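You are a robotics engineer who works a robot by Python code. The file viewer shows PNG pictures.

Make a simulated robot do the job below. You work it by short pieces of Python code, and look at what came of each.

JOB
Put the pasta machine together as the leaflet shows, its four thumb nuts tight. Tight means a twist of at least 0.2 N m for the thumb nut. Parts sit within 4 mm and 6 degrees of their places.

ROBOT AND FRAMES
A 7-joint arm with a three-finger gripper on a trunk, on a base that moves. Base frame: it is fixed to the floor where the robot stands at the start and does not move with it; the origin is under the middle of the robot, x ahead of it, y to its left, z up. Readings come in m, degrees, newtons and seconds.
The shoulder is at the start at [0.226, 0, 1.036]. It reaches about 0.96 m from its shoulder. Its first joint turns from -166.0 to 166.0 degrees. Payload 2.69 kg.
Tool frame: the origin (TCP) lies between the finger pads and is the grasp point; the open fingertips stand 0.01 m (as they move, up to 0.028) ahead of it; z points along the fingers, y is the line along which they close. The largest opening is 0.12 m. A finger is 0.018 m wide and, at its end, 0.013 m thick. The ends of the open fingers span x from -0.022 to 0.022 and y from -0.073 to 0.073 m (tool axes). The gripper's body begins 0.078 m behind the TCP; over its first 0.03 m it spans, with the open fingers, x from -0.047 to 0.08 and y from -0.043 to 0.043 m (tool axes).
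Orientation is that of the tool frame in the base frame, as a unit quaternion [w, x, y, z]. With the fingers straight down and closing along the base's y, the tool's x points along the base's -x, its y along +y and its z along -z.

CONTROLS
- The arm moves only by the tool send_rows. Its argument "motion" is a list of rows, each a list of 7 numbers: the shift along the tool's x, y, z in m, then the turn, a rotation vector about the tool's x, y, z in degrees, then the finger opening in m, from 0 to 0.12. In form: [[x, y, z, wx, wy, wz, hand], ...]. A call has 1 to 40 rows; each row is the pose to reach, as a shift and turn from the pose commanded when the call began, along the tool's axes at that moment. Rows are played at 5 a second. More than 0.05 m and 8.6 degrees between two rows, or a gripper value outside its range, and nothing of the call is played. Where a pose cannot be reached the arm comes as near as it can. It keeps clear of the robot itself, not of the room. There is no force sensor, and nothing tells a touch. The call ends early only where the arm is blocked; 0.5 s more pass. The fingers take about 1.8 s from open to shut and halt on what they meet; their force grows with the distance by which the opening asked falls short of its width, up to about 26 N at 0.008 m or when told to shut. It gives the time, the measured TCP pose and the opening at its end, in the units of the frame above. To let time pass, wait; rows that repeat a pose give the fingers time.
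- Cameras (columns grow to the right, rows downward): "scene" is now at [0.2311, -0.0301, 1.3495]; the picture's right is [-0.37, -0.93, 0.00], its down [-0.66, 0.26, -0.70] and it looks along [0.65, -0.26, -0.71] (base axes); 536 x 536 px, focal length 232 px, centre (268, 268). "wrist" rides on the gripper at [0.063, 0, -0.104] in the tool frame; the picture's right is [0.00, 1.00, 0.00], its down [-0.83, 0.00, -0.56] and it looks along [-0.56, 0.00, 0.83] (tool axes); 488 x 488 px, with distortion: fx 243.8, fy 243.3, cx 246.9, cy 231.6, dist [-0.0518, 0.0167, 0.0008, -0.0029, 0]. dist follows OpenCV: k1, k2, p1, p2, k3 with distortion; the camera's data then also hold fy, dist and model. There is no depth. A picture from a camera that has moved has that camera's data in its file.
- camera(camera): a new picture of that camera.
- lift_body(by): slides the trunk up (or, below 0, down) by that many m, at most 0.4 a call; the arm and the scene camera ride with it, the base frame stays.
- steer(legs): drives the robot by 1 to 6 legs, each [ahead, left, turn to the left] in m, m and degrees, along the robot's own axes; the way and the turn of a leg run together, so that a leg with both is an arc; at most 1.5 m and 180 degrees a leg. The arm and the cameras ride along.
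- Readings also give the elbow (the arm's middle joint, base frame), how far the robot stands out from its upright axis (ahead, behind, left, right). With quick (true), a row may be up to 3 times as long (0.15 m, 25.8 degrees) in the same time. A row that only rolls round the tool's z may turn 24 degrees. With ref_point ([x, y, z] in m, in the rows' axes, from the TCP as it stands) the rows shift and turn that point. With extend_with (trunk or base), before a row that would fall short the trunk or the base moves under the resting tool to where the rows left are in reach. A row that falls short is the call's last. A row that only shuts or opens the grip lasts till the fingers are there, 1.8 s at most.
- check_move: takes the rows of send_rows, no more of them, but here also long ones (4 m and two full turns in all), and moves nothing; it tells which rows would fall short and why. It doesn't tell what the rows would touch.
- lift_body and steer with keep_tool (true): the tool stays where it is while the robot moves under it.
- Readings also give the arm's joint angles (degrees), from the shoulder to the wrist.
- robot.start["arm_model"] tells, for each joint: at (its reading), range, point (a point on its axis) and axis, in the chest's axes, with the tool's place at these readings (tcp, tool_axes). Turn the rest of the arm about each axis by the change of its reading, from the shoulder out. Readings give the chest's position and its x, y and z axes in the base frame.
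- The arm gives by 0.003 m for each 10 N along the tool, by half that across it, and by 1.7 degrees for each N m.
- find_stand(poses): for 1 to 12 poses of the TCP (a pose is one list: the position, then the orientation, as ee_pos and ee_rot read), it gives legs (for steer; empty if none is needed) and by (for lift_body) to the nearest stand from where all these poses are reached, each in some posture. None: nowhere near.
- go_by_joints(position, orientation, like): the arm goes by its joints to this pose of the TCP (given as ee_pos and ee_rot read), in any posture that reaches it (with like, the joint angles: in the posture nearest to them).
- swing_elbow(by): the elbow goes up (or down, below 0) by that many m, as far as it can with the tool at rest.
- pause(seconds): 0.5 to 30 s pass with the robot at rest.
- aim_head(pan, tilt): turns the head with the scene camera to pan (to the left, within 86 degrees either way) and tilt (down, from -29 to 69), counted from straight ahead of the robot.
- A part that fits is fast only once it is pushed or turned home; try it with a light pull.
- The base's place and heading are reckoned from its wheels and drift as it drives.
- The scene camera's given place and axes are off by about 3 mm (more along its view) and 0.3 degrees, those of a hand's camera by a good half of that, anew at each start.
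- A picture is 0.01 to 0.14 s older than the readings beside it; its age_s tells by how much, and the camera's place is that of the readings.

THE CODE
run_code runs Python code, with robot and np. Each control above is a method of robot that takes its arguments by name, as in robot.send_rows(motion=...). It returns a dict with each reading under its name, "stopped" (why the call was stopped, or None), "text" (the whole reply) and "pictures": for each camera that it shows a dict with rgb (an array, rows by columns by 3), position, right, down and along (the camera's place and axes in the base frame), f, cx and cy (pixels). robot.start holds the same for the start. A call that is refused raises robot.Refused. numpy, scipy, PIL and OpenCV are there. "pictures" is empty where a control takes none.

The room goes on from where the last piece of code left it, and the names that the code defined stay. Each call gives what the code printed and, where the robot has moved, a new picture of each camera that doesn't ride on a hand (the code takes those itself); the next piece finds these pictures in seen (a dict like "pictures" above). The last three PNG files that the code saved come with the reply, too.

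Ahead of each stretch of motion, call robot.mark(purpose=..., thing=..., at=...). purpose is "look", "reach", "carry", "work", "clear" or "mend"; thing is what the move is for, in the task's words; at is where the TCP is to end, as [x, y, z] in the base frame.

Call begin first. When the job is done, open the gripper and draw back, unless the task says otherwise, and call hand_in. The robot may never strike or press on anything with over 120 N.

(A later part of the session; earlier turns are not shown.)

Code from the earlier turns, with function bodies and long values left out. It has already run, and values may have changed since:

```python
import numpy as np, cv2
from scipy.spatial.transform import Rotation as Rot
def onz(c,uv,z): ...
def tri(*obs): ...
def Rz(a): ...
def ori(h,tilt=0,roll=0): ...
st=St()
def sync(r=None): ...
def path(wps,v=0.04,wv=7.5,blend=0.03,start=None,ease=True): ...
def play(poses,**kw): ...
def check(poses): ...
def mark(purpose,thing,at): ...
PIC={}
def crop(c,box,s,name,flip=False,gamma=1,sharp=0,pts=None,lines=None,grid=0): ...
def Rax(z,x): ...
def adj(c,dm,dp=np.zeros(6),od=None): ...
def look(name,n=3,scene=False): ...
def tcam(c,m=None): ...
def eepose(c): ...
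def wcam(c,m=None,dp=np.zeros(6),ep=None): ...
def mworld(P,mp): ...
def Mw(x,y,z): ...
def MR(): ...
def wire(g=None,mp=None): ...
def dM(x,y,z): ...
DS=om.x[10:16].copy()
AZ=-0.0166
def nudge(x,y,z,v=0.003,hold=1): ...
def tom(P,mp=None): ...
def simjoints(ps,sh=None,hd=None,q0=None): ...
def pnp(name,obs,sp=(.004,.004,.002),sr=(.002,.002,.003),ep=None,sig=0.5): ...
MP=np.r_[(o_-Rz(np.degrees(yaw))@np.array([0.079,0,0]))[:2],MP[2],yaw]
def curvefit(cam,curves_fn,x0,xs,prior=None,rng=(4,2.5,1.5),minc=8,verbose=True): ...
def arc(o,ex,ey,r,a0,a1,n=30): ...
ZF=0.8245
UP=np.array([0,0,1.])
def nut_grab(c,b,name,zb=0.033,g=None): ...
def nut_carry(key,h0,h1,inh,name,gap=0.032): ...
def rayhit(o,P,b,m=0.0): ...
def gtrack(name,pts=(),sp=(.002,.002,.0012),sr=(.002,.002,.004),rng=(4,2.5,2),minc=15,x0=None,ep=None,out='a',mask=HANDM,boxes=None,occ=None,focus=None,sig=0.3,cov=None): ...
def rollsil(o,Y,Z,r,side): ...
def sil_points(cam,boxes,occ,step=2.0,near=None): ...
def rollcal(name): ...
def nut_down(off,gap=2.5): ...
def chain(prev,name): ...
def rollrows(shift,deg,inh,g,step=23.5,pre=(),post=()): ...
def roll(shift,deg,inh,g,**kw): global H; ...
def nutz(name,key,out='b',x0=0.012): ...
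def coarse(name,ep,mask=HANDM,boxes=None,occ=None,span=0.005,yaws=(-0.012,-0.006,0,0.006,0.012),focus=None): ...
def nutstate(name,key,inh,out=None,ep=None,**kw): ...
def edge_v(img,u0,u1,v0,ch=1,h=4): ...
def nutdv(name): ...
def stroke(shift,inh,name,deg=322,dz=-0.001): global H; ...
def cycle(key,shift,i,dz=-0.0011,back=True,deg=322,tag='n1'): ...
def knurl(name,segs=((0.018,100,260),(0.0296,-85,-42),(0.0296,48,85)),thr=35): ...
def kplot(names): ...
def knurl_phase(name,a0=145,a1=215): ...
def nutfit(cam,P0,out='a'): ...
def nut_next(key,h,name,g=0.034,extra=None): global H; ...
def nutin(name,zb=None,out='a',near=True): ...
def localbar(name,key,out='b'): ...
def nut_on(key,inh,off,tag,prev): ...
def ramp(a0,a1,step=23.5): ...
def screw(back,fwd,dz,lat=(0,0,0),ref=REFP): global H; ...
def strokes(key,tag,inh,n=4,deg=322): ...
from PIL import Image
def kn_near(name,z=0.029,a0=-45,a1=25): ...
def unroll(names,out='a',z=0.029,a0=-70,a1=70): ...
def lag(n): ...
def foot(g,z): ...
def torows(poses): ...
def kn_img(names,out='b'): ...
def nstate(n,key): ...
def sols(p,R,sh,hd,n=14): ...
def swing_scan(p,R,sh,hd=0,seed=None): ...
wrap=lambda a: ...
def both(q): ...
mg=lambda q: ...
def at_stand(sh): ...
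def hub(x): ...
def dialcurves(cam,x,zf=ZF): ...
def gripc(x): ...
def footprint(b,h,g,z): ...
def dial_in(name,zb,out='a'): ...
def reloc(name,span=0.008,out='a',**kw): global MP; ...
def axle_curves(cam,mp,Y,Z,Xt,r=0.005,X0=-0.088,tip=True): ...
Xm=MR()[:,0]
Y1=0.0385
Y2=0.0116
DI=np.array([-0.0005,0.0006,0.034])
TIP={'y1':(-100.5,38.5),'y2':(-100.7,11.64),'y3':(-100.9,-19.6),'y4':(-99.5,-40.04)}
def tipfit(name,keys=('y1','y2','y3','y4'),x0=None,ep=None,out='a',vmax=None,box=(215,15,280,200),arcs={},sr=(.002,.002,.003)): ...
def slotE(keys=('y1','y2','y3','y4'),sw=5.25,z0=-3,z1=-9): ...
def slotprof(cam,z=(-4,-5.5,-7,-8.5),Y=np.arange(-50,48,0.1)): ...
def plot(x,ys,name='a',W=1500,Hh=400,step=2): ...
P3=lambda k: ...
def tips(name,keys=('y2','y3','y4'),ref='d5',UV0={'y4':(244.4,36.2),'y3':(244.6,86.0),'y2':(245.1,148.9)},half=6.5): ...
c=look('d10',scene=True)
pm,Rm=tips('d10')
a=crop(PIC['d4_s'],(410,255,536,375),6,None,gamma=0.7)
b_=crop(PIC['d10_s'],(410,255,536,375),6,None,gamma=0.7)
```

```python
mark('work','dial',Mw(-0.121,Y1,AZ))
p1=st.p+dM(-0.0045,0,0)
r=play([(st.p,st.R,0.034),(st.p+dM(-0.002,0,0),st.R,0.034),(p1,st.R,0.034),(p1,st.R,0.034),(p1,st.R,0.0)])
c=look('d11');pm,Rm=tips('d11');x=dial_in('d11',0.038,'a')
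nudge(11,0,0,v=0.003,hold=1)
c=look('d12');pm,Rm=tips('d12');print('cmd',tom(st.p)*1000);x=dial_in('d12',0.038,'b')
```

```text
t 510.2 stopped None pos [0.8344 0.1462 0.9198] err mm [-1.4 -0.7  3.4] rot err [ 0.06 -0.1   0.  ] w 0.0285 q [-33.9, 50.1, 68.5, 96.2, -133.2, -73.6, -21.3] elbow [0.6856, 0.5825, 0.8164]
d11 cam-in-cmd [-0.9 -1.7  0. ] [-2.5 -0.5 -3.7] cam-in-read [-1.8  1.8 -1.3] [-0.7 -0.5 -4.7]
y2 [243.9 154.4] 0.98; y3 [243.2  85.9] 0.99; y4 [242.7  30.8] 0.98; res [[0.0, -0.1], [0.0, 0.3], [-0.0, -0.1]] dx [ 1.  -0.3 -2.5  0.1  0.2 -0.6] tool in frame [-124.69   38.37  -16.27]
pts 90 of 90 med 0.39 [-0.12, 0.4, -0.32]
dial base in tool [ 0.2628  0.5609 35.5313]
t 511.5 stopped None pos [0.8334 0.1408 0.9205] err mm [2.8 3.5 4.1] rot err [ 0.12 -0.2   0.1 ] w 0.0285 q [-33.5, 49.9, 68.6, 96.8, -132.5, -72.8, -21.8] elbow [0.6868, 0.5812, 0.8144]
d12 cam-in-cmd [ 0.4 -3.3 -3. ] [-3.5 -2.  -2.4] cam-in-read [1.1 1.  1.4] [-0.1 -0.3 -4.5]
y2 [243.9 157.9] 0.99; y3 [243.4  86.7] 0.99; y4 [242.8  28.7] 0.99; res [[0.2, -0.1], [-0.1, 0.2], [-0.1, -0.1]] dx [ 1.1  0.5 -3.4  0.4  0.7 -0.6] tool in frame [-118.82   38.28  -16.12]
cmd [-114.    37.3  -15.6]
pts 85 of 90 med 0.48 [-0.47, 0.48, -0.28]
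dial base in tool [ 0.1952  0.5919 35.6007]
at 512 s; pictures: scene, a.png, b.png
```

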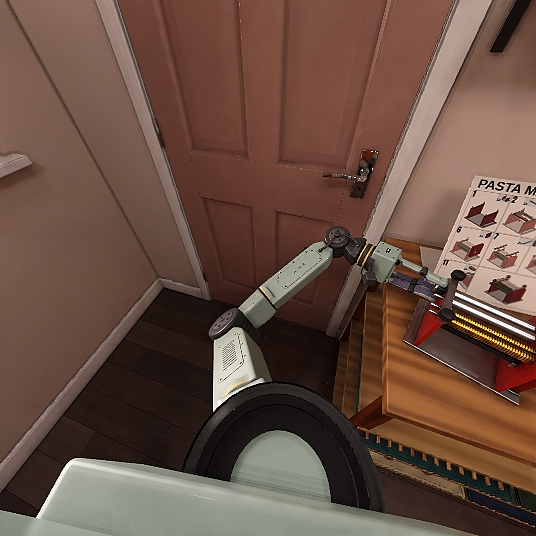

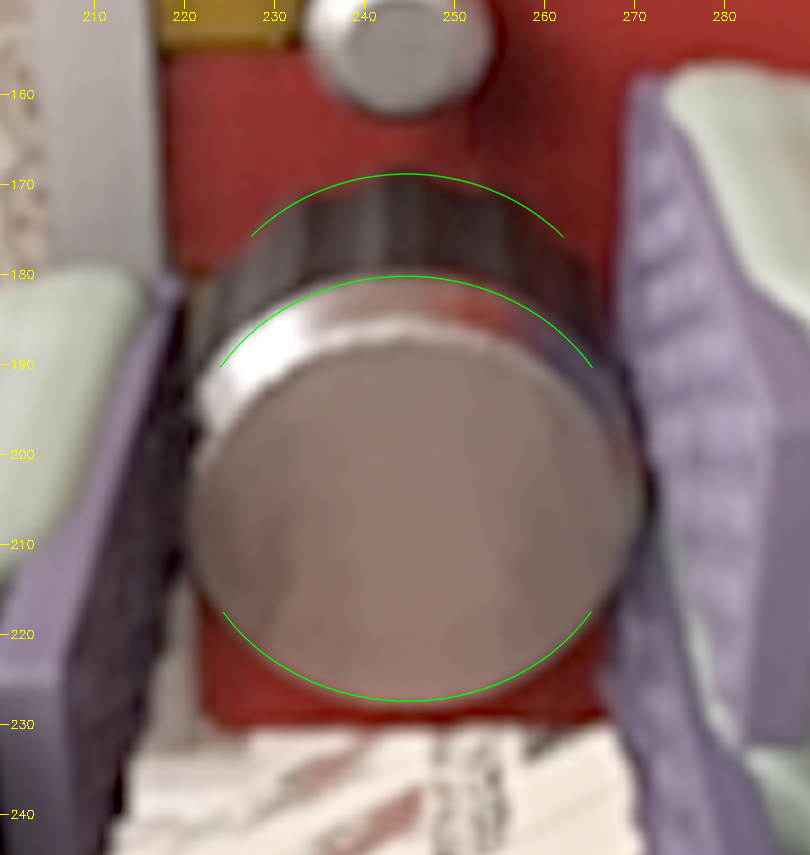

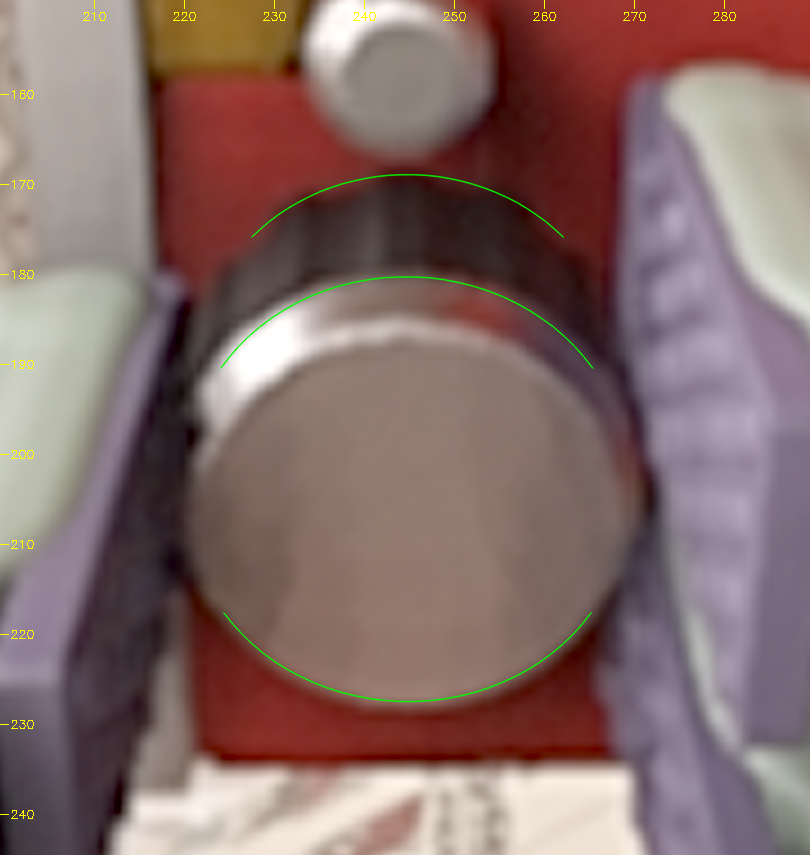

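```python
nudge(-8.8,0,0,v=0.004,hold=1)
c=look('d13');pm,Rm=tips('d13');print('cmd',tom(st.p)*1000);x=dial_in('d13',0.038,None)
```

```text
t 512.6 stopped None pos [0.8337 0.1454 0.9199] err mm [-1.   0.4  3.5] rot err [ 0.06 -0.1  -0.16] w 0.0285 q [-33.6, 49.9, 68.3, 96.3, -132.8, -73.6, -21.5] elbow [0.6868, 0.5812, 0.8144]
d13 cam-in-cmd [-0.5 -2.1  2.1] [-4.4  0.7 -3.1] cam-in-read [-1.3  1.5  2.2] [-2.7 -2.  -4.1]
y2 [243.8 155.7] 0.98; y3 [243.4  86.3] 0.99; y4 [242.8  30.4] 0.99; res [[0.1, -0.1], [-0.1, 0.2], [-0.1, -0.1]] dx [ 1.7  0.2 -2.6  0.4  0.6 -0.5] tool in frame [-122.68   38.32  -16.22]
cmd [-122.8   37.3  -15.6]
pts 90 of 90 med 0.42 [-0.19, 0.39, -0.3]
dial base in tool [ 0.245   0.5828 35.5557]
at 513 s; pictures: scene
```

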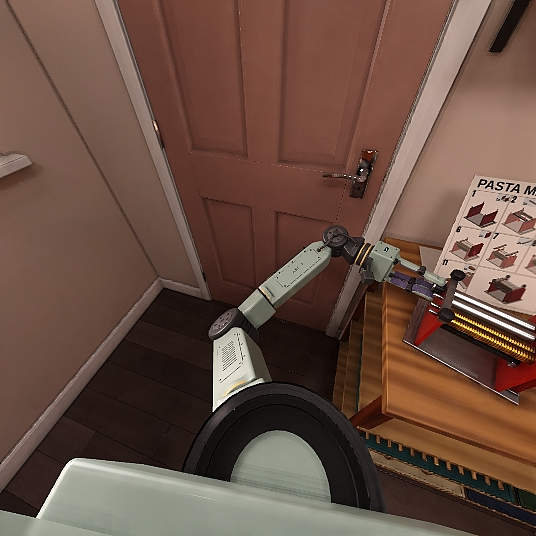

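```python
nudge(12,0,0,v=0.004,hold=1)
c=look('d14');pm,Rm=tips('d14');print('cmd',tom(st.p)*1000);x=dial_in('d14',0.038,None)
```

```text
t 513.7 stopped None pos [0.8332 0.1416 0.9202] err mm [4.2 7.2 3.8] rot err [ 0.1  -0.28  0.02] w 0.0285 q [-33.7, 50.2, 69.1, 96.9, -132.9, -72.5, -21.5] elbow [0.6903, 0.5821, 0.8162]
d14 cam-in-cmd [-0.7 -3.1 -7.6] [-4.2 -2.1 -0.8] cam-in-read [-0.5  0.9  0.7] [-0.4 -1.7 -4.2]
y2 [243.8 158.6] 0.98; y3 [243.1  87.5] 0.99; y4 [242.6  29.9] 0.98; res [[0.2, -0.2], [0.0, 0.3], [-0.2, -0.2]] dx [ 0.1 -0.  -3.2  0.6  1.2 -0.8] tool in frame [-118.89   37.96  -16.14]
cmd [-110.8   37.3  -15.6]
pts 84 of 90 med 0.48 [-0.42, 0.5, -0.29]
dial base in tool [ 0.1408  0.5645 35.6619]
at 514 s; pictures: scene
```

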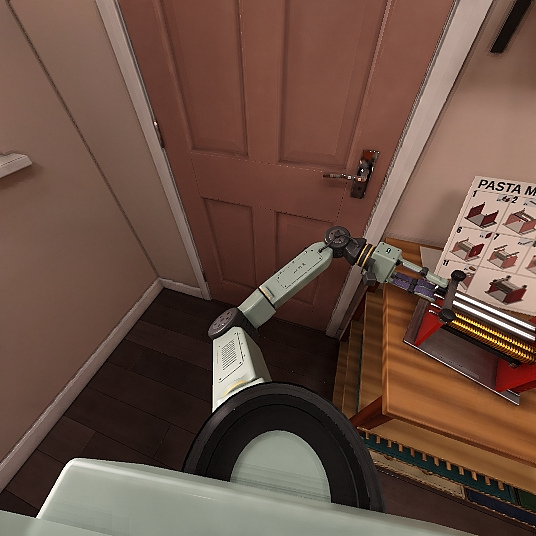

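```python
CP=np.array([0.4943,-0.7215,0.877])
for sh in [(0.33,-0.29),(0.35,-0.18),(0.36,-0.10),(0.30,-0.12),(0.25,-0.14),(0.20,-0.18),(0.15,-0.25)]:
    print(sh,round(np.linalg.norm(CP[:2]-sh),3))
    for q,ps_,e in swing_scan(CP,ori(80.5),np.r_[sh,1.036],seed=[10,105,85,90,-100,-90,-170])[::3]:
        if not 95<q[1]<122 or q[2]>115 or q[2]<30: continue
        o,f=both(q);print('  elbow',np.round(ps_[3],2),'flip',np.round(f).astype(int),mg(f))
```

```text
(0.33, -0.29) 0.462
  elbow [ 0.67 -0.4   1.1 ] flip [  13   99   85  111 -101  -91  155] 17
  elbow [ 0.65 -0.4   1.17] flip [  13  112   93  111 -109  -80  158] 12
(0.35, -0.18) 0.56
  elbow [ 0.64 -0.39  1.09] flip [ 30  99  88  88 -99 -92 160] 12
  elbow [ 0.63 -0.39  1.15] flip [  31  109   99   88 -109  -82  163] 9
  elbow [ 0.6  -0.39  1.2 ] flip [  34  118  110   88 -120  -74  167] 5
(0.36, -0.1) 0.636
  elbow [ 0.59 -0.37  1.09] flip [ 44  98  90  67 -97 -93 168] 4
  elbow [ 0.58 -0.37  1.13] flip [  45  106  102   67 -109  -86  170] 2
  elbow [ 0.56 -0.37  1.17] flip [  48  113  115   67 -122  -79  174] -2
(0.3, -0.12) 0.632
  elbow [ 0.56 -0.37  1.09] flip [ 38  98  89  68 -97 -94 173] -1
  elbow [ 0.55 -0.36  1.13] flip [  39  106  102   68 -109  -86  175] -3
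  elbow [ 0.53 -0.37  1.17] flip [  41  113  114   68 -121  -78  179] -7
(0.25, -0.14) 0.631
  elbow [ 0.53 -0.36  1.08] flip [ 33  98  89  68 -97 -94 178] -6
  elbow [ 0.52 -0.36  1.13] flip [  33  106  101   68 -109  -86  180] -8
  elbow [ 0.5  -0.36  1.17] flip [  36  113  114   68 -121  -79 -177] -5
(0.2, -0.18) 0.616
  elbow [ 0.51 -0.36  1.08] flip [  25   98   88   73  -97  -94 -178] -6
  elbow [ 0.5  -0.36  1.13] flip [  25  106  100   73 -109  -85 -177] -5
  elbow [ 0.48 -0.37  1.17] flip [  28  114  113   73 -121  -78 -173] -1
(0.15, -0.25) 0.584
  elbow [ 0.49 -0.36  1.08] flip [  12   97   87   82  -97  -94 -176] -4
  elbow [ 0.48 -0.36  1.14] flip [  13  107   98   82 -108  -84 -173] -1
  elbow [ 0.46 -0.37  1.18] flip [  15  116  110   82 -119  -76 -170] 2
at 514 s; pictures: none, as the robot has not moved
```

```python
mark('clear','dial',Mw(-0.16,Y1,AZ))
p1=st.p+dM(-0.0078,0,0)
ps=[(st.p+dM(-0.004,0,0),st.R,0.0),(p1,st.R,0.0),(p1,st.R,0.040)]
ps+=path([(p1+dM(-0.04,0,0),None,None,0.012)],start=ps[-1]);r=play(ps)
c=look('d15',scene=True);pm,Rm=tips('d15');cam=c['cam']
def dial_on(cam,x):
    b=Mw(x[0],x[1],x[2]);e=cam['position']-b;ax=-MR()[:,0];e-=ax*(e@ax);e/=np.linalg.norm(e);g=np.cross(ax,e)
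    return [arc(b,e,g,0.0146,-45,45),arc(b+ax*0.0157,e,g,0.0138,-55,55),arc(b+ax*0.0203,-e,g,0.0133,-60,60)]
x,L=curvefit(cam,lambda x:dial_on(cam,x),[-0.0835,Y1,AZ],[.001]*3,prior=[.005,.0003,.001],rng=(3,2,1.5));print('dial',x*1000)
crop(cam,(180,10,320,245),4,'a',grid=10,gamma=0.8,sharp=0.5,lines=L);None
```

```text
t 516.0 stopped None pos [0.8523 0.1767 0.9203] err mm [0.6 0.2 3.9] rot err [ 0.1  -0.28  0.02] w 0.0395 q [-35.9, 51.0, 67.6, 93.7, -135.0, -77.5, -20.1] elbow [0.688, 0.5937, 0.8227]
d15 cam-in-cmd [ 0.  -2.6 -0.5] [-2.3 -4.  -1.3] cam-in-read [ 0.5  1.5 -0.1] [ 1.4 -3.6 -4.7]
y2 [243.8 139.2] 0.98; y3 [243.3  83.5] 0.99; y4 [243.   40.4] 0.99; res [[0.2, -0.1], [0.0, 0.1], [-0.2, -0.1]] dx [ 0.4 -0.2 -3.2  0.4  0.8 -0.2] tool in frame [-159.22   38.09  -16.27]
pts 88 of 90 med 0.34 [0.27, -0.52, 0.16]
dial [-84.1531  37.685  -16.7456]
at 516 s; pictures: scene, a.png
```

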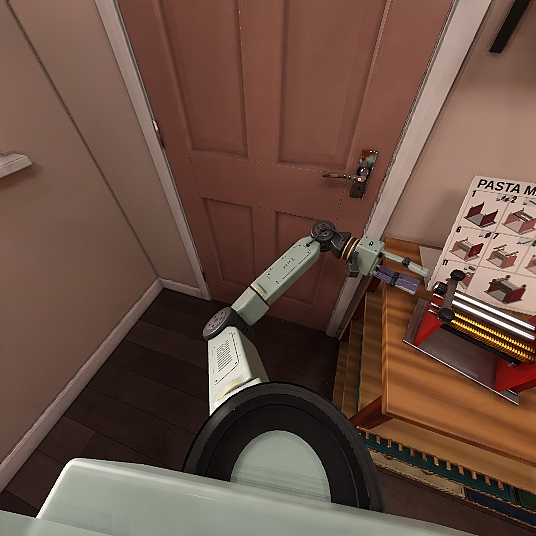

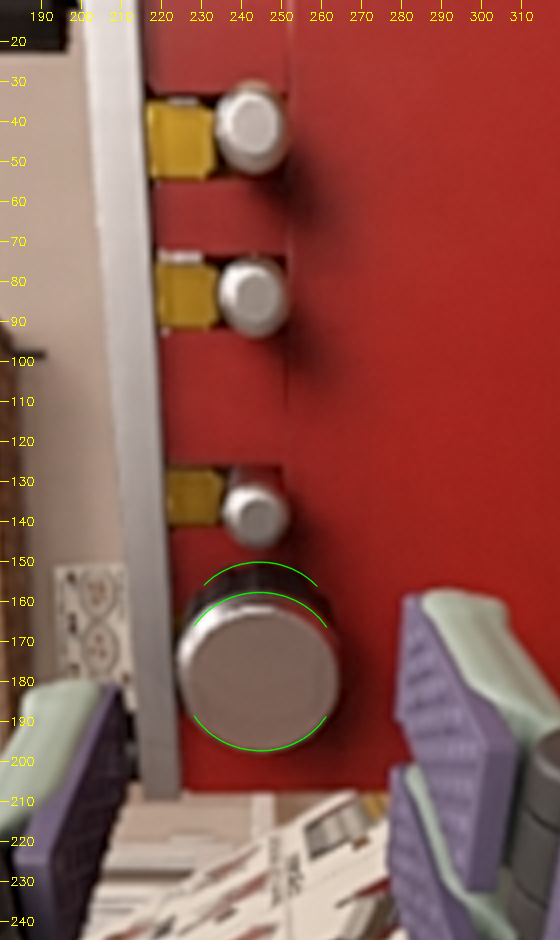

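```python
CH=np.array([0.497,-0.724]);mark('reach','crank',np.r_[CH,0.877])
h=-99.5;R1=ori(h+0.0);R0_=st.R.copy();rv=Rot.from_matrix(R0_.T@R1).as_rotvec();print(np.degrees(np.linalg.norm(rv)))
Ri=lambda s:R0_@Rot.from_rotvec(rv*s).as_matrix()
pe=np.array([0.568,-0.184,0.985])
ps=path([(Mw(-0.17,0.0,0.055),Ri(0.4),0.034,0.03),(np.array([0.70,0.09,1.035]),Ri(0.8),0.032,0.04),(pe,R1,0.032,0.045)],blend=0.04,wv=7.8);print(len(ps))
J=simjoints(ps);print(np.round(J[::3],2))
r=check(ps)
```

```text
109.83226072050192
20
[[ -34.53   51.81   65.75   93.12 -133.6   -80.31  -19.9     0.      0.69
     0.59    0.83    0.97    0.38    0.93]
 [ -29.63   63.12   61.14   92.62 -130.07  -91.58  -16.66    0.      0.73
     0.59    0.89    0.98    0.36    1.04]
 [ -25.92   75.77   61.1    95.05 -127.6   -97.66  -12.26    0.      0.76
     0.58    0.96    0.95    0.32    1.13]
 [ -17.3    89.85   63.57  101.23 -124.21  -96.36  -13.23    0.      0.79
     0.53    1.05    0.85    0.21    1.21]
 [  -2.7   102.81   67.93  100.36 -119.93  -96.65  -15.33    0.      0.78
     0.44    1.13    0.75    0.1     1.25]
 [  19.35  106.71   76.75   87.25 -112.67  -96.57  -16.4     0.      0.75
     0.31    1.15    0.66   -0.03    1.24]
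 [  45.2   107.44   86.66   61.7  -104.93 -100.14   -9.12    0.      0.66
     0.18    1.15    0.58   -0.16    1.22]]
every row is in reach
at 516 s; pictures: scene
```

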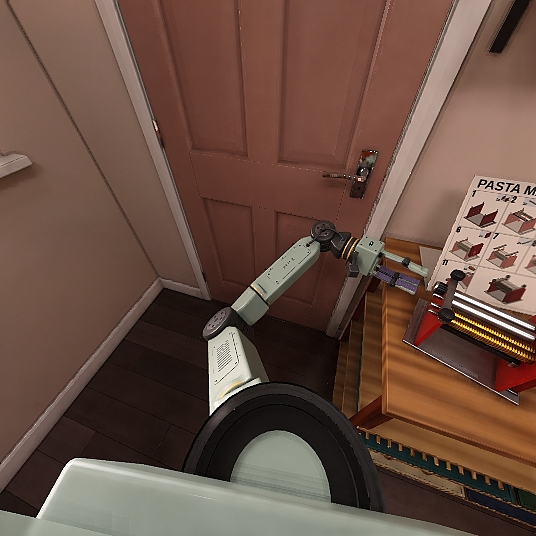

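```python
HSEG=np.linspace([1.118,0.393,1.021],[1.097,0.263,1.03],10)
def clear_handle(ps): return min(np.linalg.norm(HSEG-(p-R[:,2]*0.235),axis=1).min() for p,R,g in ps)
ps=path([(Mw(-0.162,-0.045,0.045),Ri(0.35),0.034,0.035),(np.array([0.70,0.09,1.035]),Ri(0.78),0.032,0.04),(pe,R1,0.032,0.045)],blend=0.04,wv=7.8);print(len(ps),clear_handle(ps))
print(np.round([tom(p+R[:,2]*0.03)*1000 for p,R,g in ps[:14]]).tolist())
r=check(ps)
if 'every row is in reach' in r['text'] and clear_handle(ps)>0.15:
    r=play(ps);H=h;o0=np.array(r['robot x, y, heading'])
    if r['elbow'][2]>1.07 and not r['stopped']:
        r=robot.steer(legs=[[-0.080,-0.539,0]]);print(r['text']);st.last=r;sync(r);H=H+r['robot x, y, heading'][2]-o0[2];st.R=ori(H)
        c=look('k0');cam=wcam(c)
        crop(cam,(120,20,380,280),4,'a',grid=20,gamma=0.8,lines=[arc(np.r_[CH,ZF+0.032],np.array([1,0,0]),np.array([0,1,0]),0.009,0,360)])
```

```text
19 0.16198997809675186
[[-129.0, 28.0, -11.0], [-130.0, 10.0, -2.0], [-132.0, -8.0, 7.0], [-133.0, -26.0, 16.0], [-130.0, -40.0, 24.0], [-121.0, -50.0, 33.0], [-102.0, -55.0, 40.0], [-80.0, -57.0, 47.0], [-58.0, -58.0, 55.0], [-36.0, -60.0, 62.0], [-14.0, -60.0, 68.0], [17.0, -59.0, 70.0], [59.0, -57.0, 64.0], [102.0, -54.0, 56.0]]
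every row is in reach
t 520.3 stopped None pos [ 0.5672 -0.1822  0.9886] err mm [-0.8  1.8  3.6] rot err [-0.   -0.    0.09] w 0.0324 q [50.2, 106.6, 86.6, 55.6, -102.0, -102.0, -7.1] elbow [0.6334, 0.1633, 1.1398]
time: 524.8
ee_pos: [0.5092, -0.7014, 0.9897]
ee_rot: [0.0, 0.758, 0.653, -0.001]
gripper_width: 0.0324
joint angles: [50.2, 106.6, 86.6, 55.5, -102.0, -101.9, -7.1]
elbow: [0.5705, -0.352, 1.1402]
trunk travel left (down, up): [-0.615, -0.001]
robot x, y, heading: [0.1437, -0.0828, 1.8]
stands out: [0.485, 0.306, 0.306, 0.682]
chest position: [0.2677, -0.0783, 1.0374]
chest axes: [[0.9994, 0.0334, -0.0001], [-0.0334, 0.9994, 0.0006], [0.0001, -0.0006, 1.0]]
head pan, tilt: [8.0, 47.9]
k0 cam-in-cmd [-1.7 -0.3  1.9] [ 0.9 -0.8 -7.5] cam-in-read [-1.9 -0.2  1.8] [-0.4  0.7 -4.2]
at 525 s; pictures: scene, a.png
```

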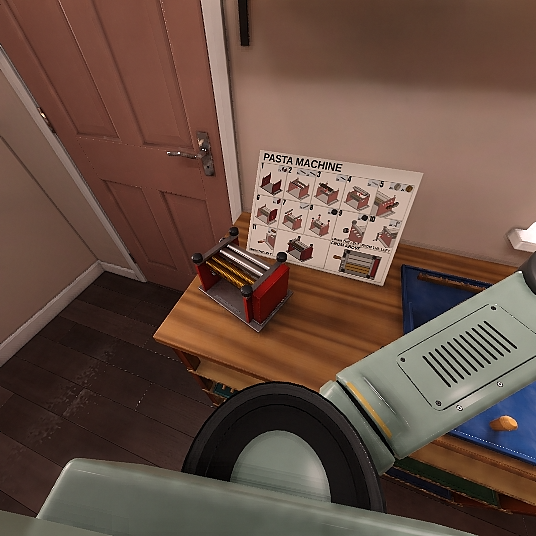

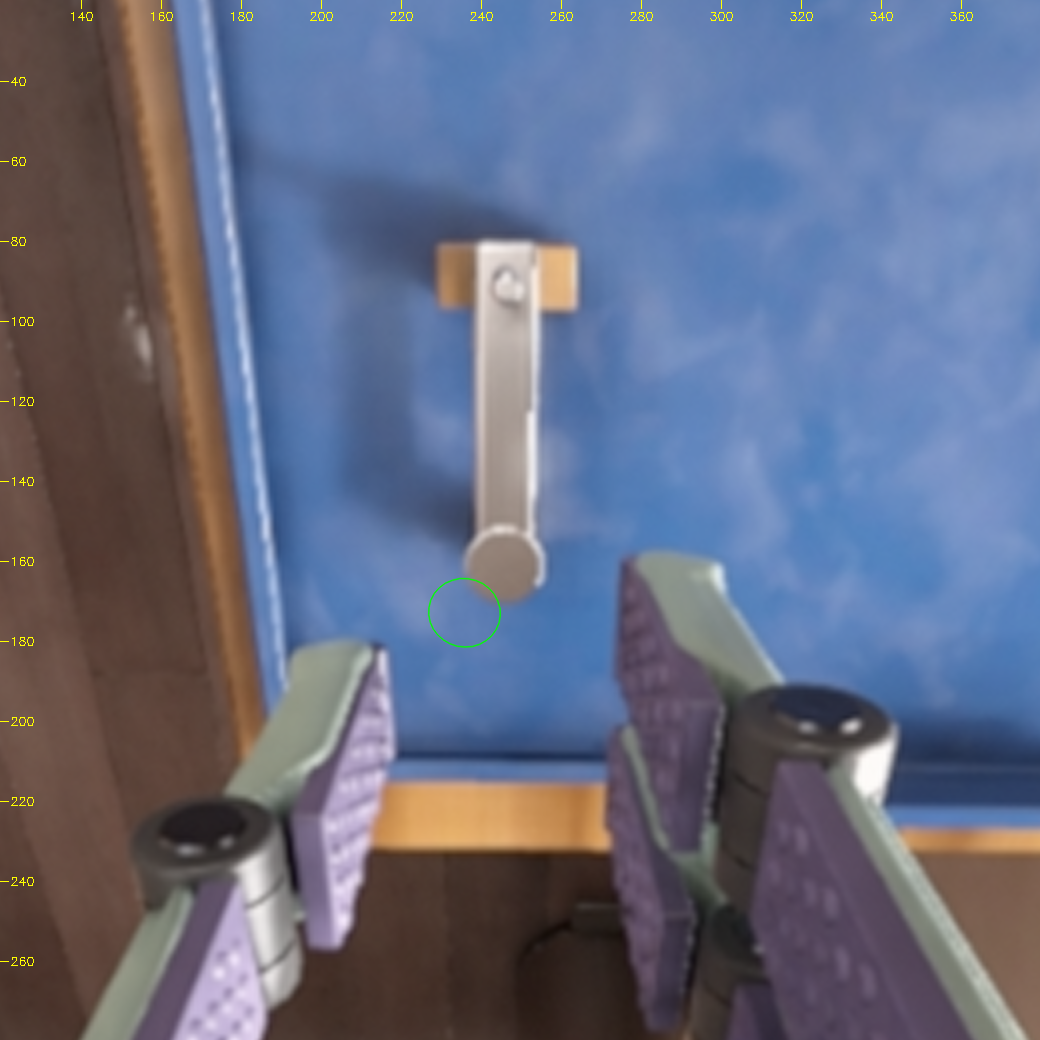

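```python
hb=onz(cam,(246,161.3),ZF+0.032);pb=onz(cam,(246.7,91),ZF+0.060);d=pb-hb;hd=np.degrees(np.arctan2(d[1],d[0]));print(hb,pb,np.linalg.norm(d[:2]),hd,H)
ep=eepose(c);h=hd-180;tg=st.p+np.r_[(hb-ep[0])[:2],0];tg[2]=0.900;tg-=ori(h)@np.array([0,0.0008,0])
ps=path([(np.r_[tg[:2],0.925],ori(h),0.030,0.03),(tg,ori(h),0.030,0.015)],blend=0.02);r=check(ps)
if 'every row is in reach' in r['text']:
    r=play(ps+ps[-1:]);H=h;c=look('c1');cam=wcam(c)
    crop(cam,(195,60,295,240),6,'a',grid=10,gamma=0.9,sharp=0.5,lines=[arc(hb,np.array([1,0,0]),np.array([0,1,0]),0.009,0,360),arc(pb,np.array([1,0,0]),np.array([0,1,0]),0.003,0,360)])
```

```text
[ 0.5091 -0.7139  0.8565] [ 0.5192 -0.652   0.8845] 0.06270140115199103 80.75196341976708 -98.7
every row is in reach
t 526.2 stopped None pos [ 0.5072 -0.7122  0.9016] err mm [-0.6  0.6  1.6] rot err [0.   0.   0.33] w 0.0304 q [49.6, 99.4, 89.4, 59.2, -97.8, -95.3, -8.3] elbow [0.5789, -0.3572, 1.0982]
c1 cam-in-cmd [ 0.8 -0.4  0.2] [ 2.  -0.9 -9.8] cam-in-read [0.4 0.7 1.8] [ 2.  -0.9 -4.1]
at 526 s; pictures: scene, a.png
```

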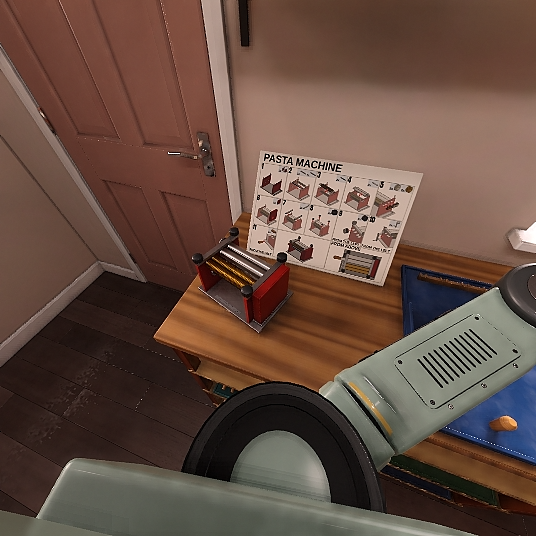

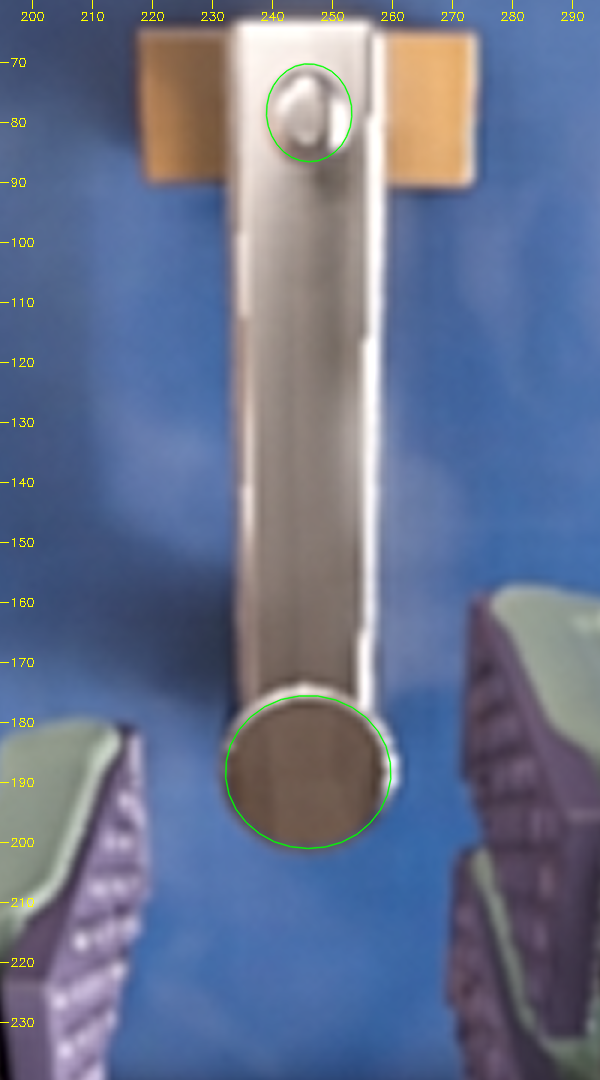

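```python
hb=onz(cam,(246.1,187.9),ZF+0.032);print(tri((wcam(PIC['k0']),(246,161.3)),(cam,(246.1,187.9))))
c=nut_grab(c,hb,'c2',zb=0.0212,g=0.028);ep=eepose(c);print('hub top z in tool',(hb-ep[0])@ep[1]*1000)
tc=tcam(c);crop(tc,(195,50,295,230),6,'a',grid=10,gamma=0.9,sharp=0.5);None
```

```text
(array([ 0.509 , -0.7151,  0.8525]), [0.1, 0.1])
move [-0.8408  0.5503 23.0956]
t 528.7 stopped None pos [ 0.5074 -0.7137  0.8776] err mm [-0.8 -0.   0.7] rot err [0.   0.   0.33] w 0.0181 q [49.5, 97.4, 89.9, 59.6, -96.3, -93.8, -8.4] elbow [0.5829, -0.3604, 1.0837]
c2 cam-in-cmd [-1.2 -0.8 -1. ] [ 0.5  1.1 -9.4] cam-in-read [-1.1  0.4 -0.3] [ 0.5  1.1 -3.7]
hub top z in tool [ 1.0498  0.9819 21.3148]
at 529 s; pictures: scene, a.png
```

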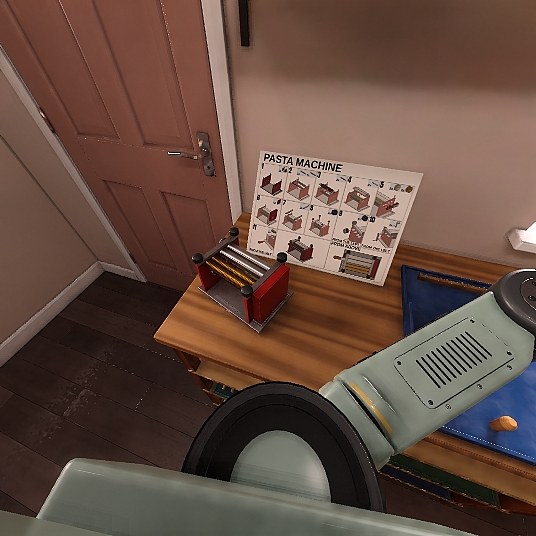

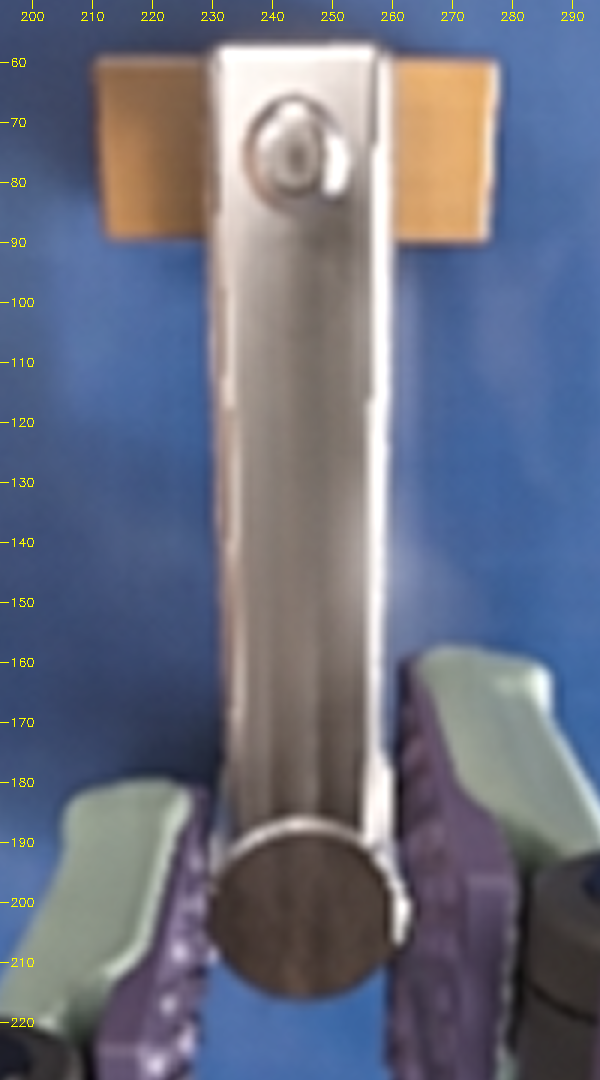

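```python
RK=Rax(Xm,-UP);KI=np.array([0.0008,0.0008,0.0533])
mark('carry','crank',Mw(-0.0835,Y2,AZ)-RK@KI)
p0=st.p.copy();pc=np.array([0.70,-0.295,1.035]);h=-118
ps=path([(p0+[0,0,0.04],None,None,0.015),(p0*0.7+pc*0.3+[0,0,0.075],ori(H+(h-H)*0.3),None,0.035),(pc,ori(h),None,0.04)],blend=0.03);print(len(ps))
r=check(ps)
if 'every row is in reach' in r['text']:
    r=play(ps);H=h;o0=np.array(r['robot x, y, heading'])
    r=robot.steer(legs=[[0.083,0.511,0]]);print(r['text']);st.last=r;sync(r);H=H+r['robot x, y, heading'][2]-o0[2];st.R=ori(H)
    c=look('c3',scene=True)
    crop(wcam(c),(0,0,488,350),3,'a',grid=20,gamma=0.8,lines=wire())
    crop(tcam(c),(195,50,295,230),6,'b',grid=10,gamma=0.9,sharp=0.5)
```

```text
17
every row is in reach
t 532.6 stopped None pos [ 0.6991 -0.2927  1.0345] err mm [-0.9  2.3 -0.5] rot err [-0.06  0.1   0.1 ] w 0.0181 q [-25.0, 107.5, 64.9, 112.0, -116.7, -105.2, 25.2] elbow [0.6879, 0.0524, 1.1579]
time: 536.9
ee_pos: [0.7674, 0.2179, 1.0362]
ee_rot: [-0.001, 0.854, 0.521, -0.001]
gripper_width: 0.0181
joint angles: [-25.0, 107.5, 64.9, 112.0, -116.6, -105.2, 25.1]
elbow: [0.7479, 0.564, 1.1599]
trunk travel left (down, up): [-0.615, -0.002]
robot x, y, heading: [0.2072, 0.423, 2.9]
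stands out: [0.629, 0.306, 0.306, 0.306]
chest position: [0.3323, 0.4301, 1.0375]
chest axes: [[0.999, 0.0453, -0.0002], [-0.0453, 0.999, -0.0002], [0.0001, 0.0002, 1.0]]
head pan, tilt: [8.0, 47.9]
c3 cam-in-cmd [-0.5 -0.8  1.7] [ 1.1 -1.7  1.2] cam-in-read [-0.6 -1.4  1.7] [-1.7 -1.  -4.5]
at 537 s; pictures: scene, a.png, b.png
```

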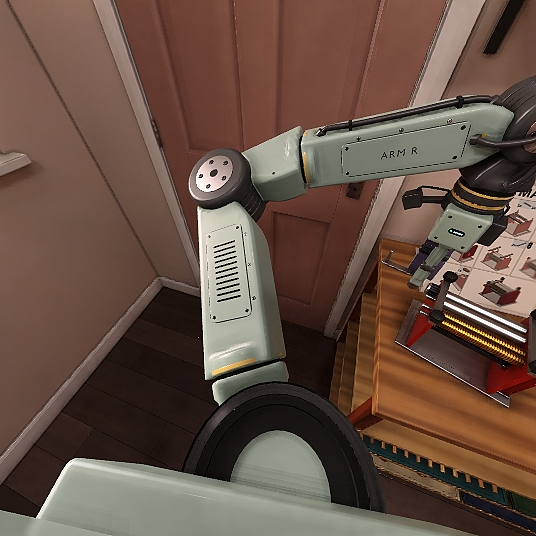

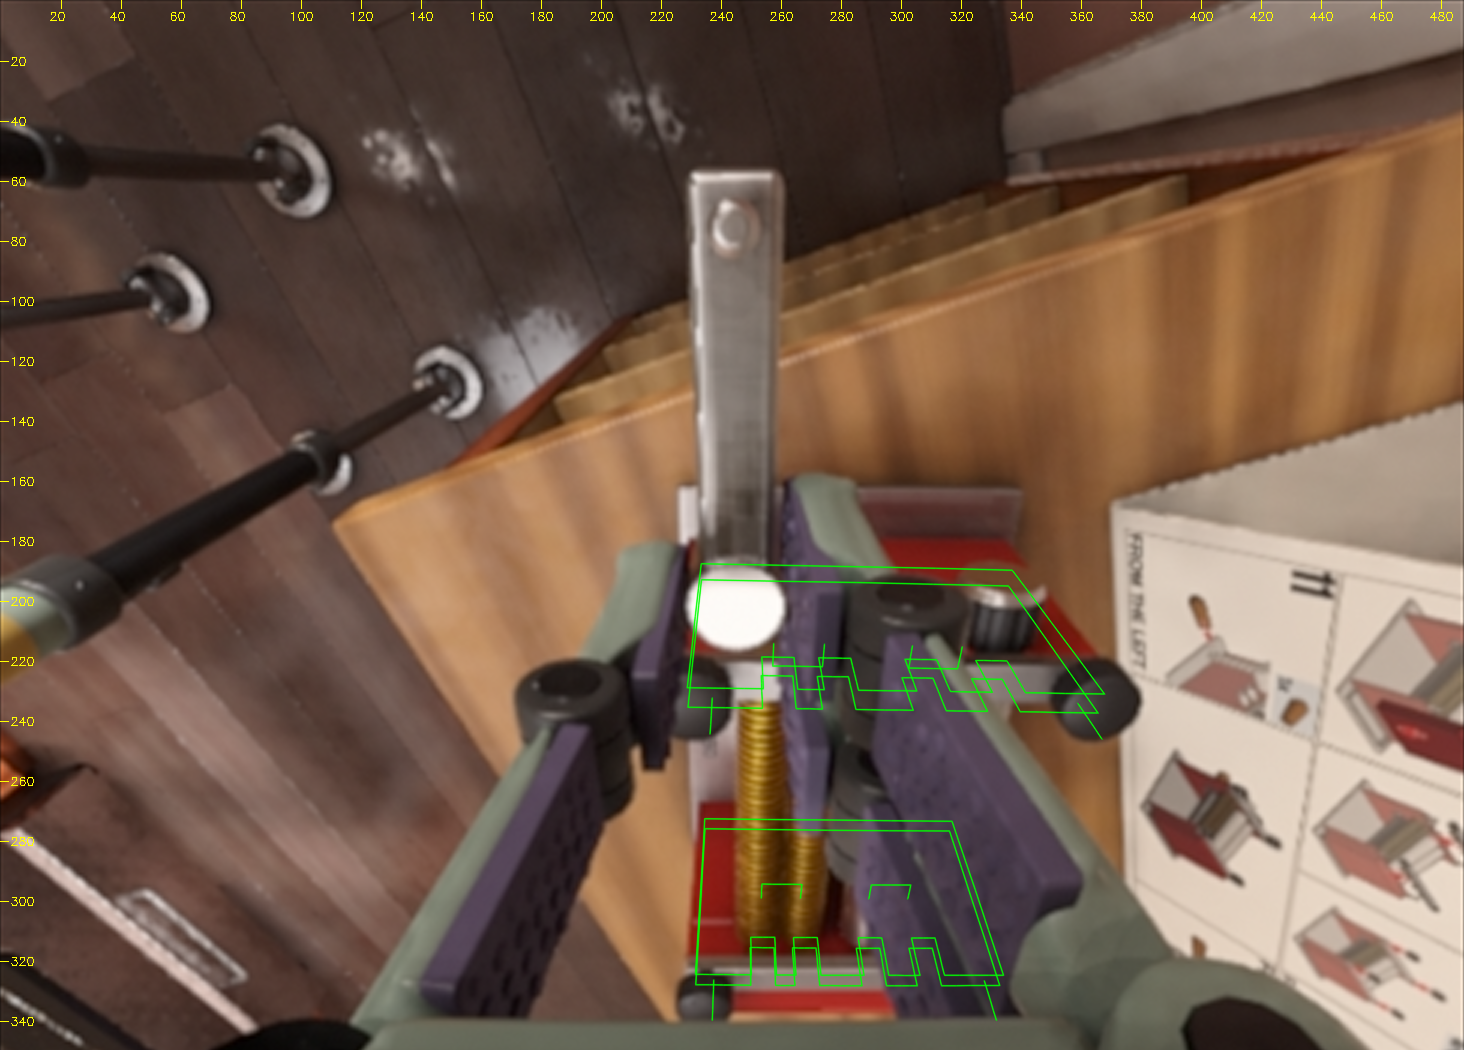

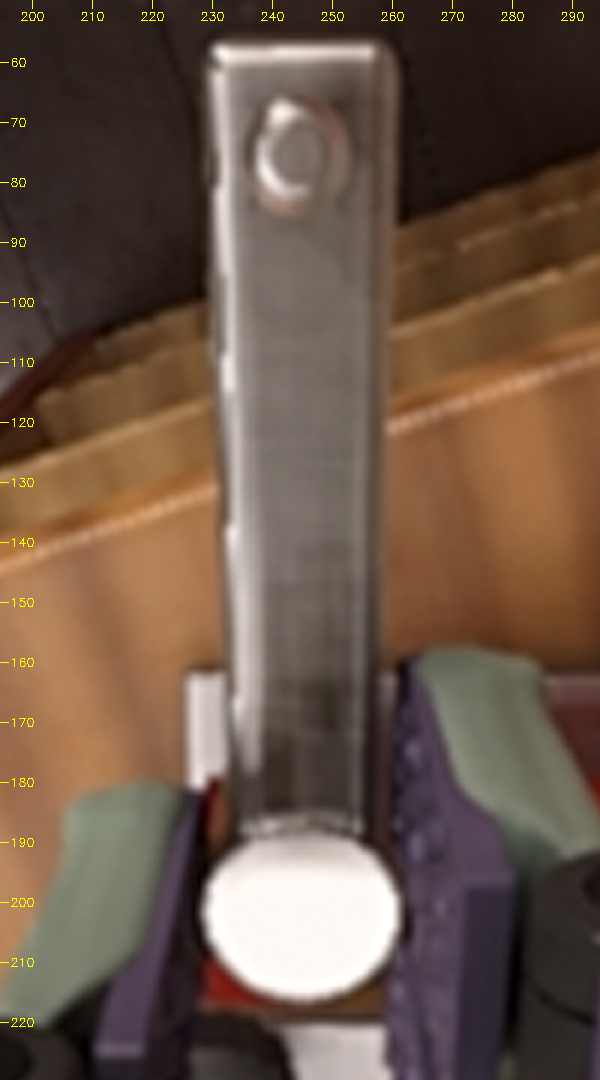

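```python
pm,Rm=pnp('c3',[((-104,-74.5,-106),(225.8,162)),((-104,74.5,-106),(340,162.7)),((-83,72,-104.5),(337,180)),((75,-72,-104.5),(233,267)),((-83,72,0),(366,220))][:4],sp=(.02,.02,.0015),sr=(.002,.002,.02),sig=0.7)
ep=eepose(c);x0=np.r_[Mw(*pm)-ep[0],Rot.from_matrix(MR()@Rm@ep[1].T).as_rotvec()]
MK=np.array([[228,50],[263,50],[263,155],[290,155],[298,188],[325,195],[330,215],[365,285],[425,325],[425,488],[105,488],[105,335],[168,240],[168,218],[200,210],[204,178],[228,178]],np.float32)
def reloc2(name,x0,mask,out='a',**kw):
    global MP
    ep=eepose(PIC[name]);pm,Rm=gtrack(name,sp=(.02,.02,.0015),sr=(.002,.002,.02),x0=x0,ep=ep,out=out,rng=(3,2,1.5),mask=mask,**kw)
    old=MP.copy();p,R=ep;Q=R@Rm.T;yaw=np.arctan2(Q[1,0],Q[0,0]);o_=p-Rz(np.degrees(yaw))@pm
    MP=np.array([o_[0],o_[1],MP[2],yaw]);print('MP',MP[:3],np.degrees(yaw),'shift',(MP-old)*1000,'dz',(o_[2]-MP[2])*1000,'tool in frame',pm*1000)
MPB=MP.copy();reloc2('c3',x0,MK)
S3=adj(PIC['c3_s'],DS);crop(S3,(385,255,536,415),6,'b',grid=10,gamma=0.7,lines=wire()[:4]);None
```

```text
res [[0.8, 0.4], [0.5, 0.6], [-1.1, -1.1], [-0.3, -0.2]] dx [ -1.1 -15.2  -1.4   0.4   0.1 -15.7] tool in frame [-140.97  -50.29  102.07]
c3 n 129 med 0.24 pts  dx [ -0.4 -14.6  -3.3  -0.9   1.1  -9.7] sd [1.2 1.  0.9 1.9 1.9 9.9]
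MP [0.7456 0.0689 0.932 ] -117.69444952277021 shift [ 1.8187 14.371   0.      9.7229] dz 3.312439618841312 tool in frame [-141.8507  -49.8882  100.1773]
at 537 s; pictures: a.png, b.png
```

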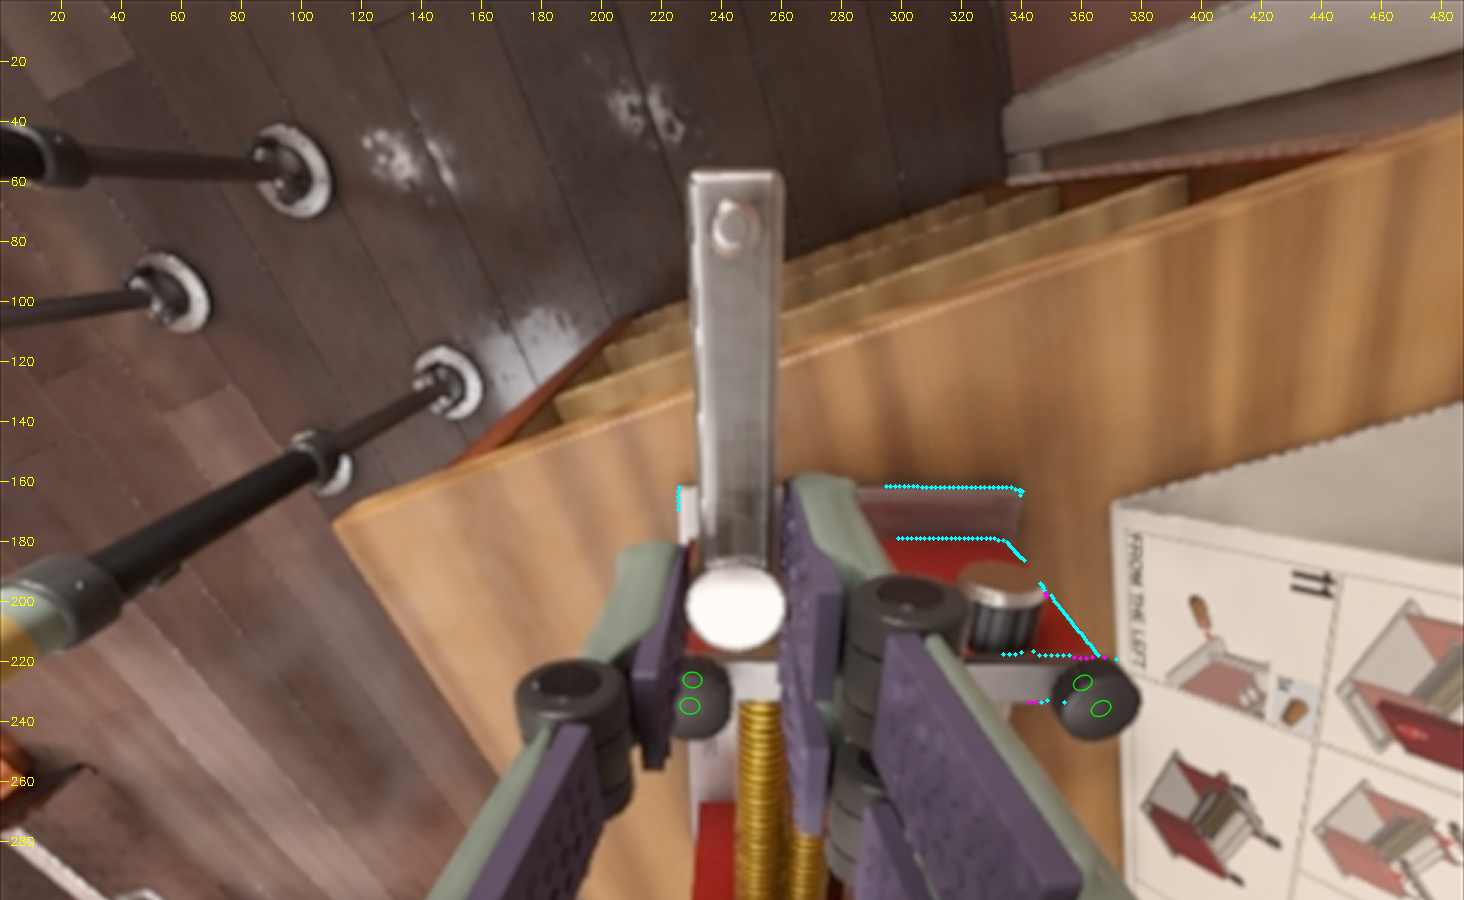

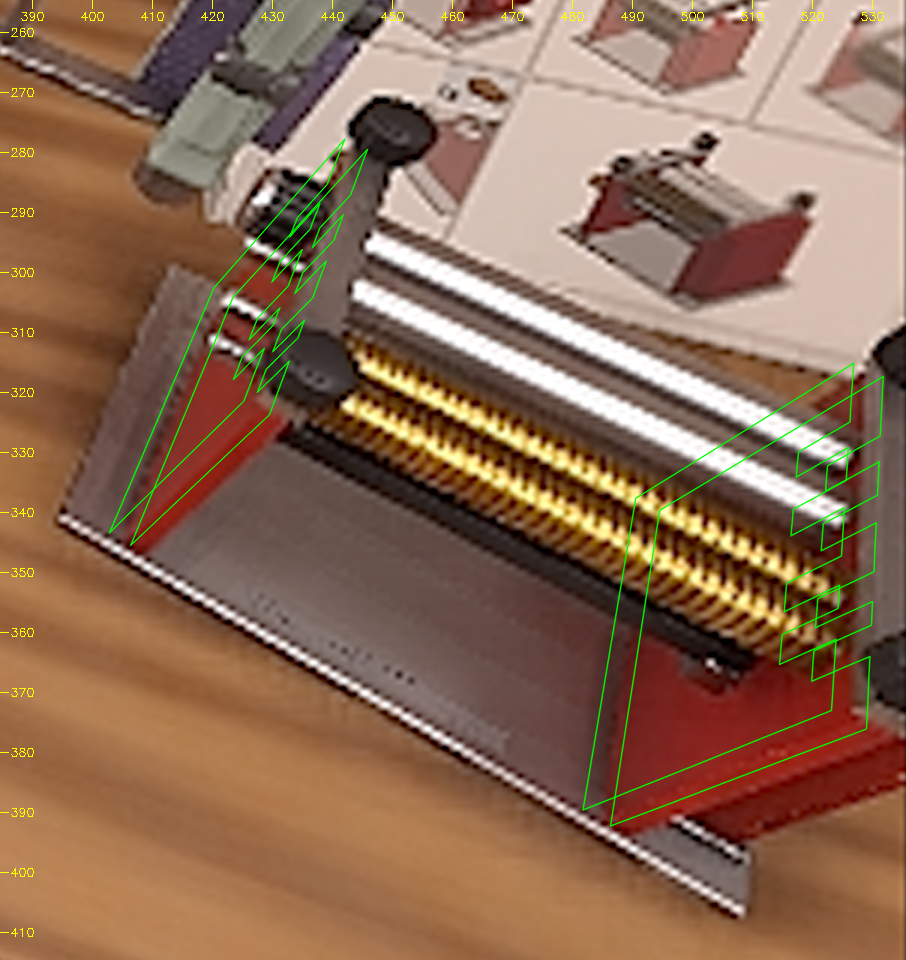

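```python
Xm=MR()[:,0];Ym=MR()[:,1];RK=Rax(Xm,-UP)
tg=Mw(-0.1256,Y2,AZ+0.001)-RK@KI
mark('carry','crank',Mw(-0.0835,Y2,AZ)-RK@KI)
ps=path([(tg,RK,None,0.03)],wv=6.5);print(len(ps),clear_handle(ps))
r=check(ps)
if 'every row is in reach' in r['text']:
    r=play(ps+ps[-1:]*2);c=look('c4',scene=True)
    cam=wcam(c);crop(cam,(0,0,488,350),3,'a',grid=20,gamma=0.7,pts=mworld(np.array([P3(k) for k in TIP])*.001,MP))
    crop(cam,(170,150,330,240),9,'b',grid=10,gamma=0.7,sharp=0.5,pts=mworld(np.array([P3(k) for k in TIP])*.001,MP))
```

```text
15 0.1902428994863962
every row is in reach
t 540.4 stopped None pos [0.8361 0.2237 0.9181] err mm [-2.2  1.5  0.9] rot err [-0.06  0.25 -0.07] w 0.0181 q [-41.1, 45.5, 64.1, 97.5, -132.4, -85.1, 66.2] elbow [0.6484, 0.5967, 0.7962]
c4 cam-in-cmd [ 0.2 -1.4 -0.3] [-0.  -0.9 -5.2] cam-in-read [ 0.8  1.3 -0.2] [-1.3  2.  -1.8]
at 540 s; pictures: scene, a.png, b.png
```

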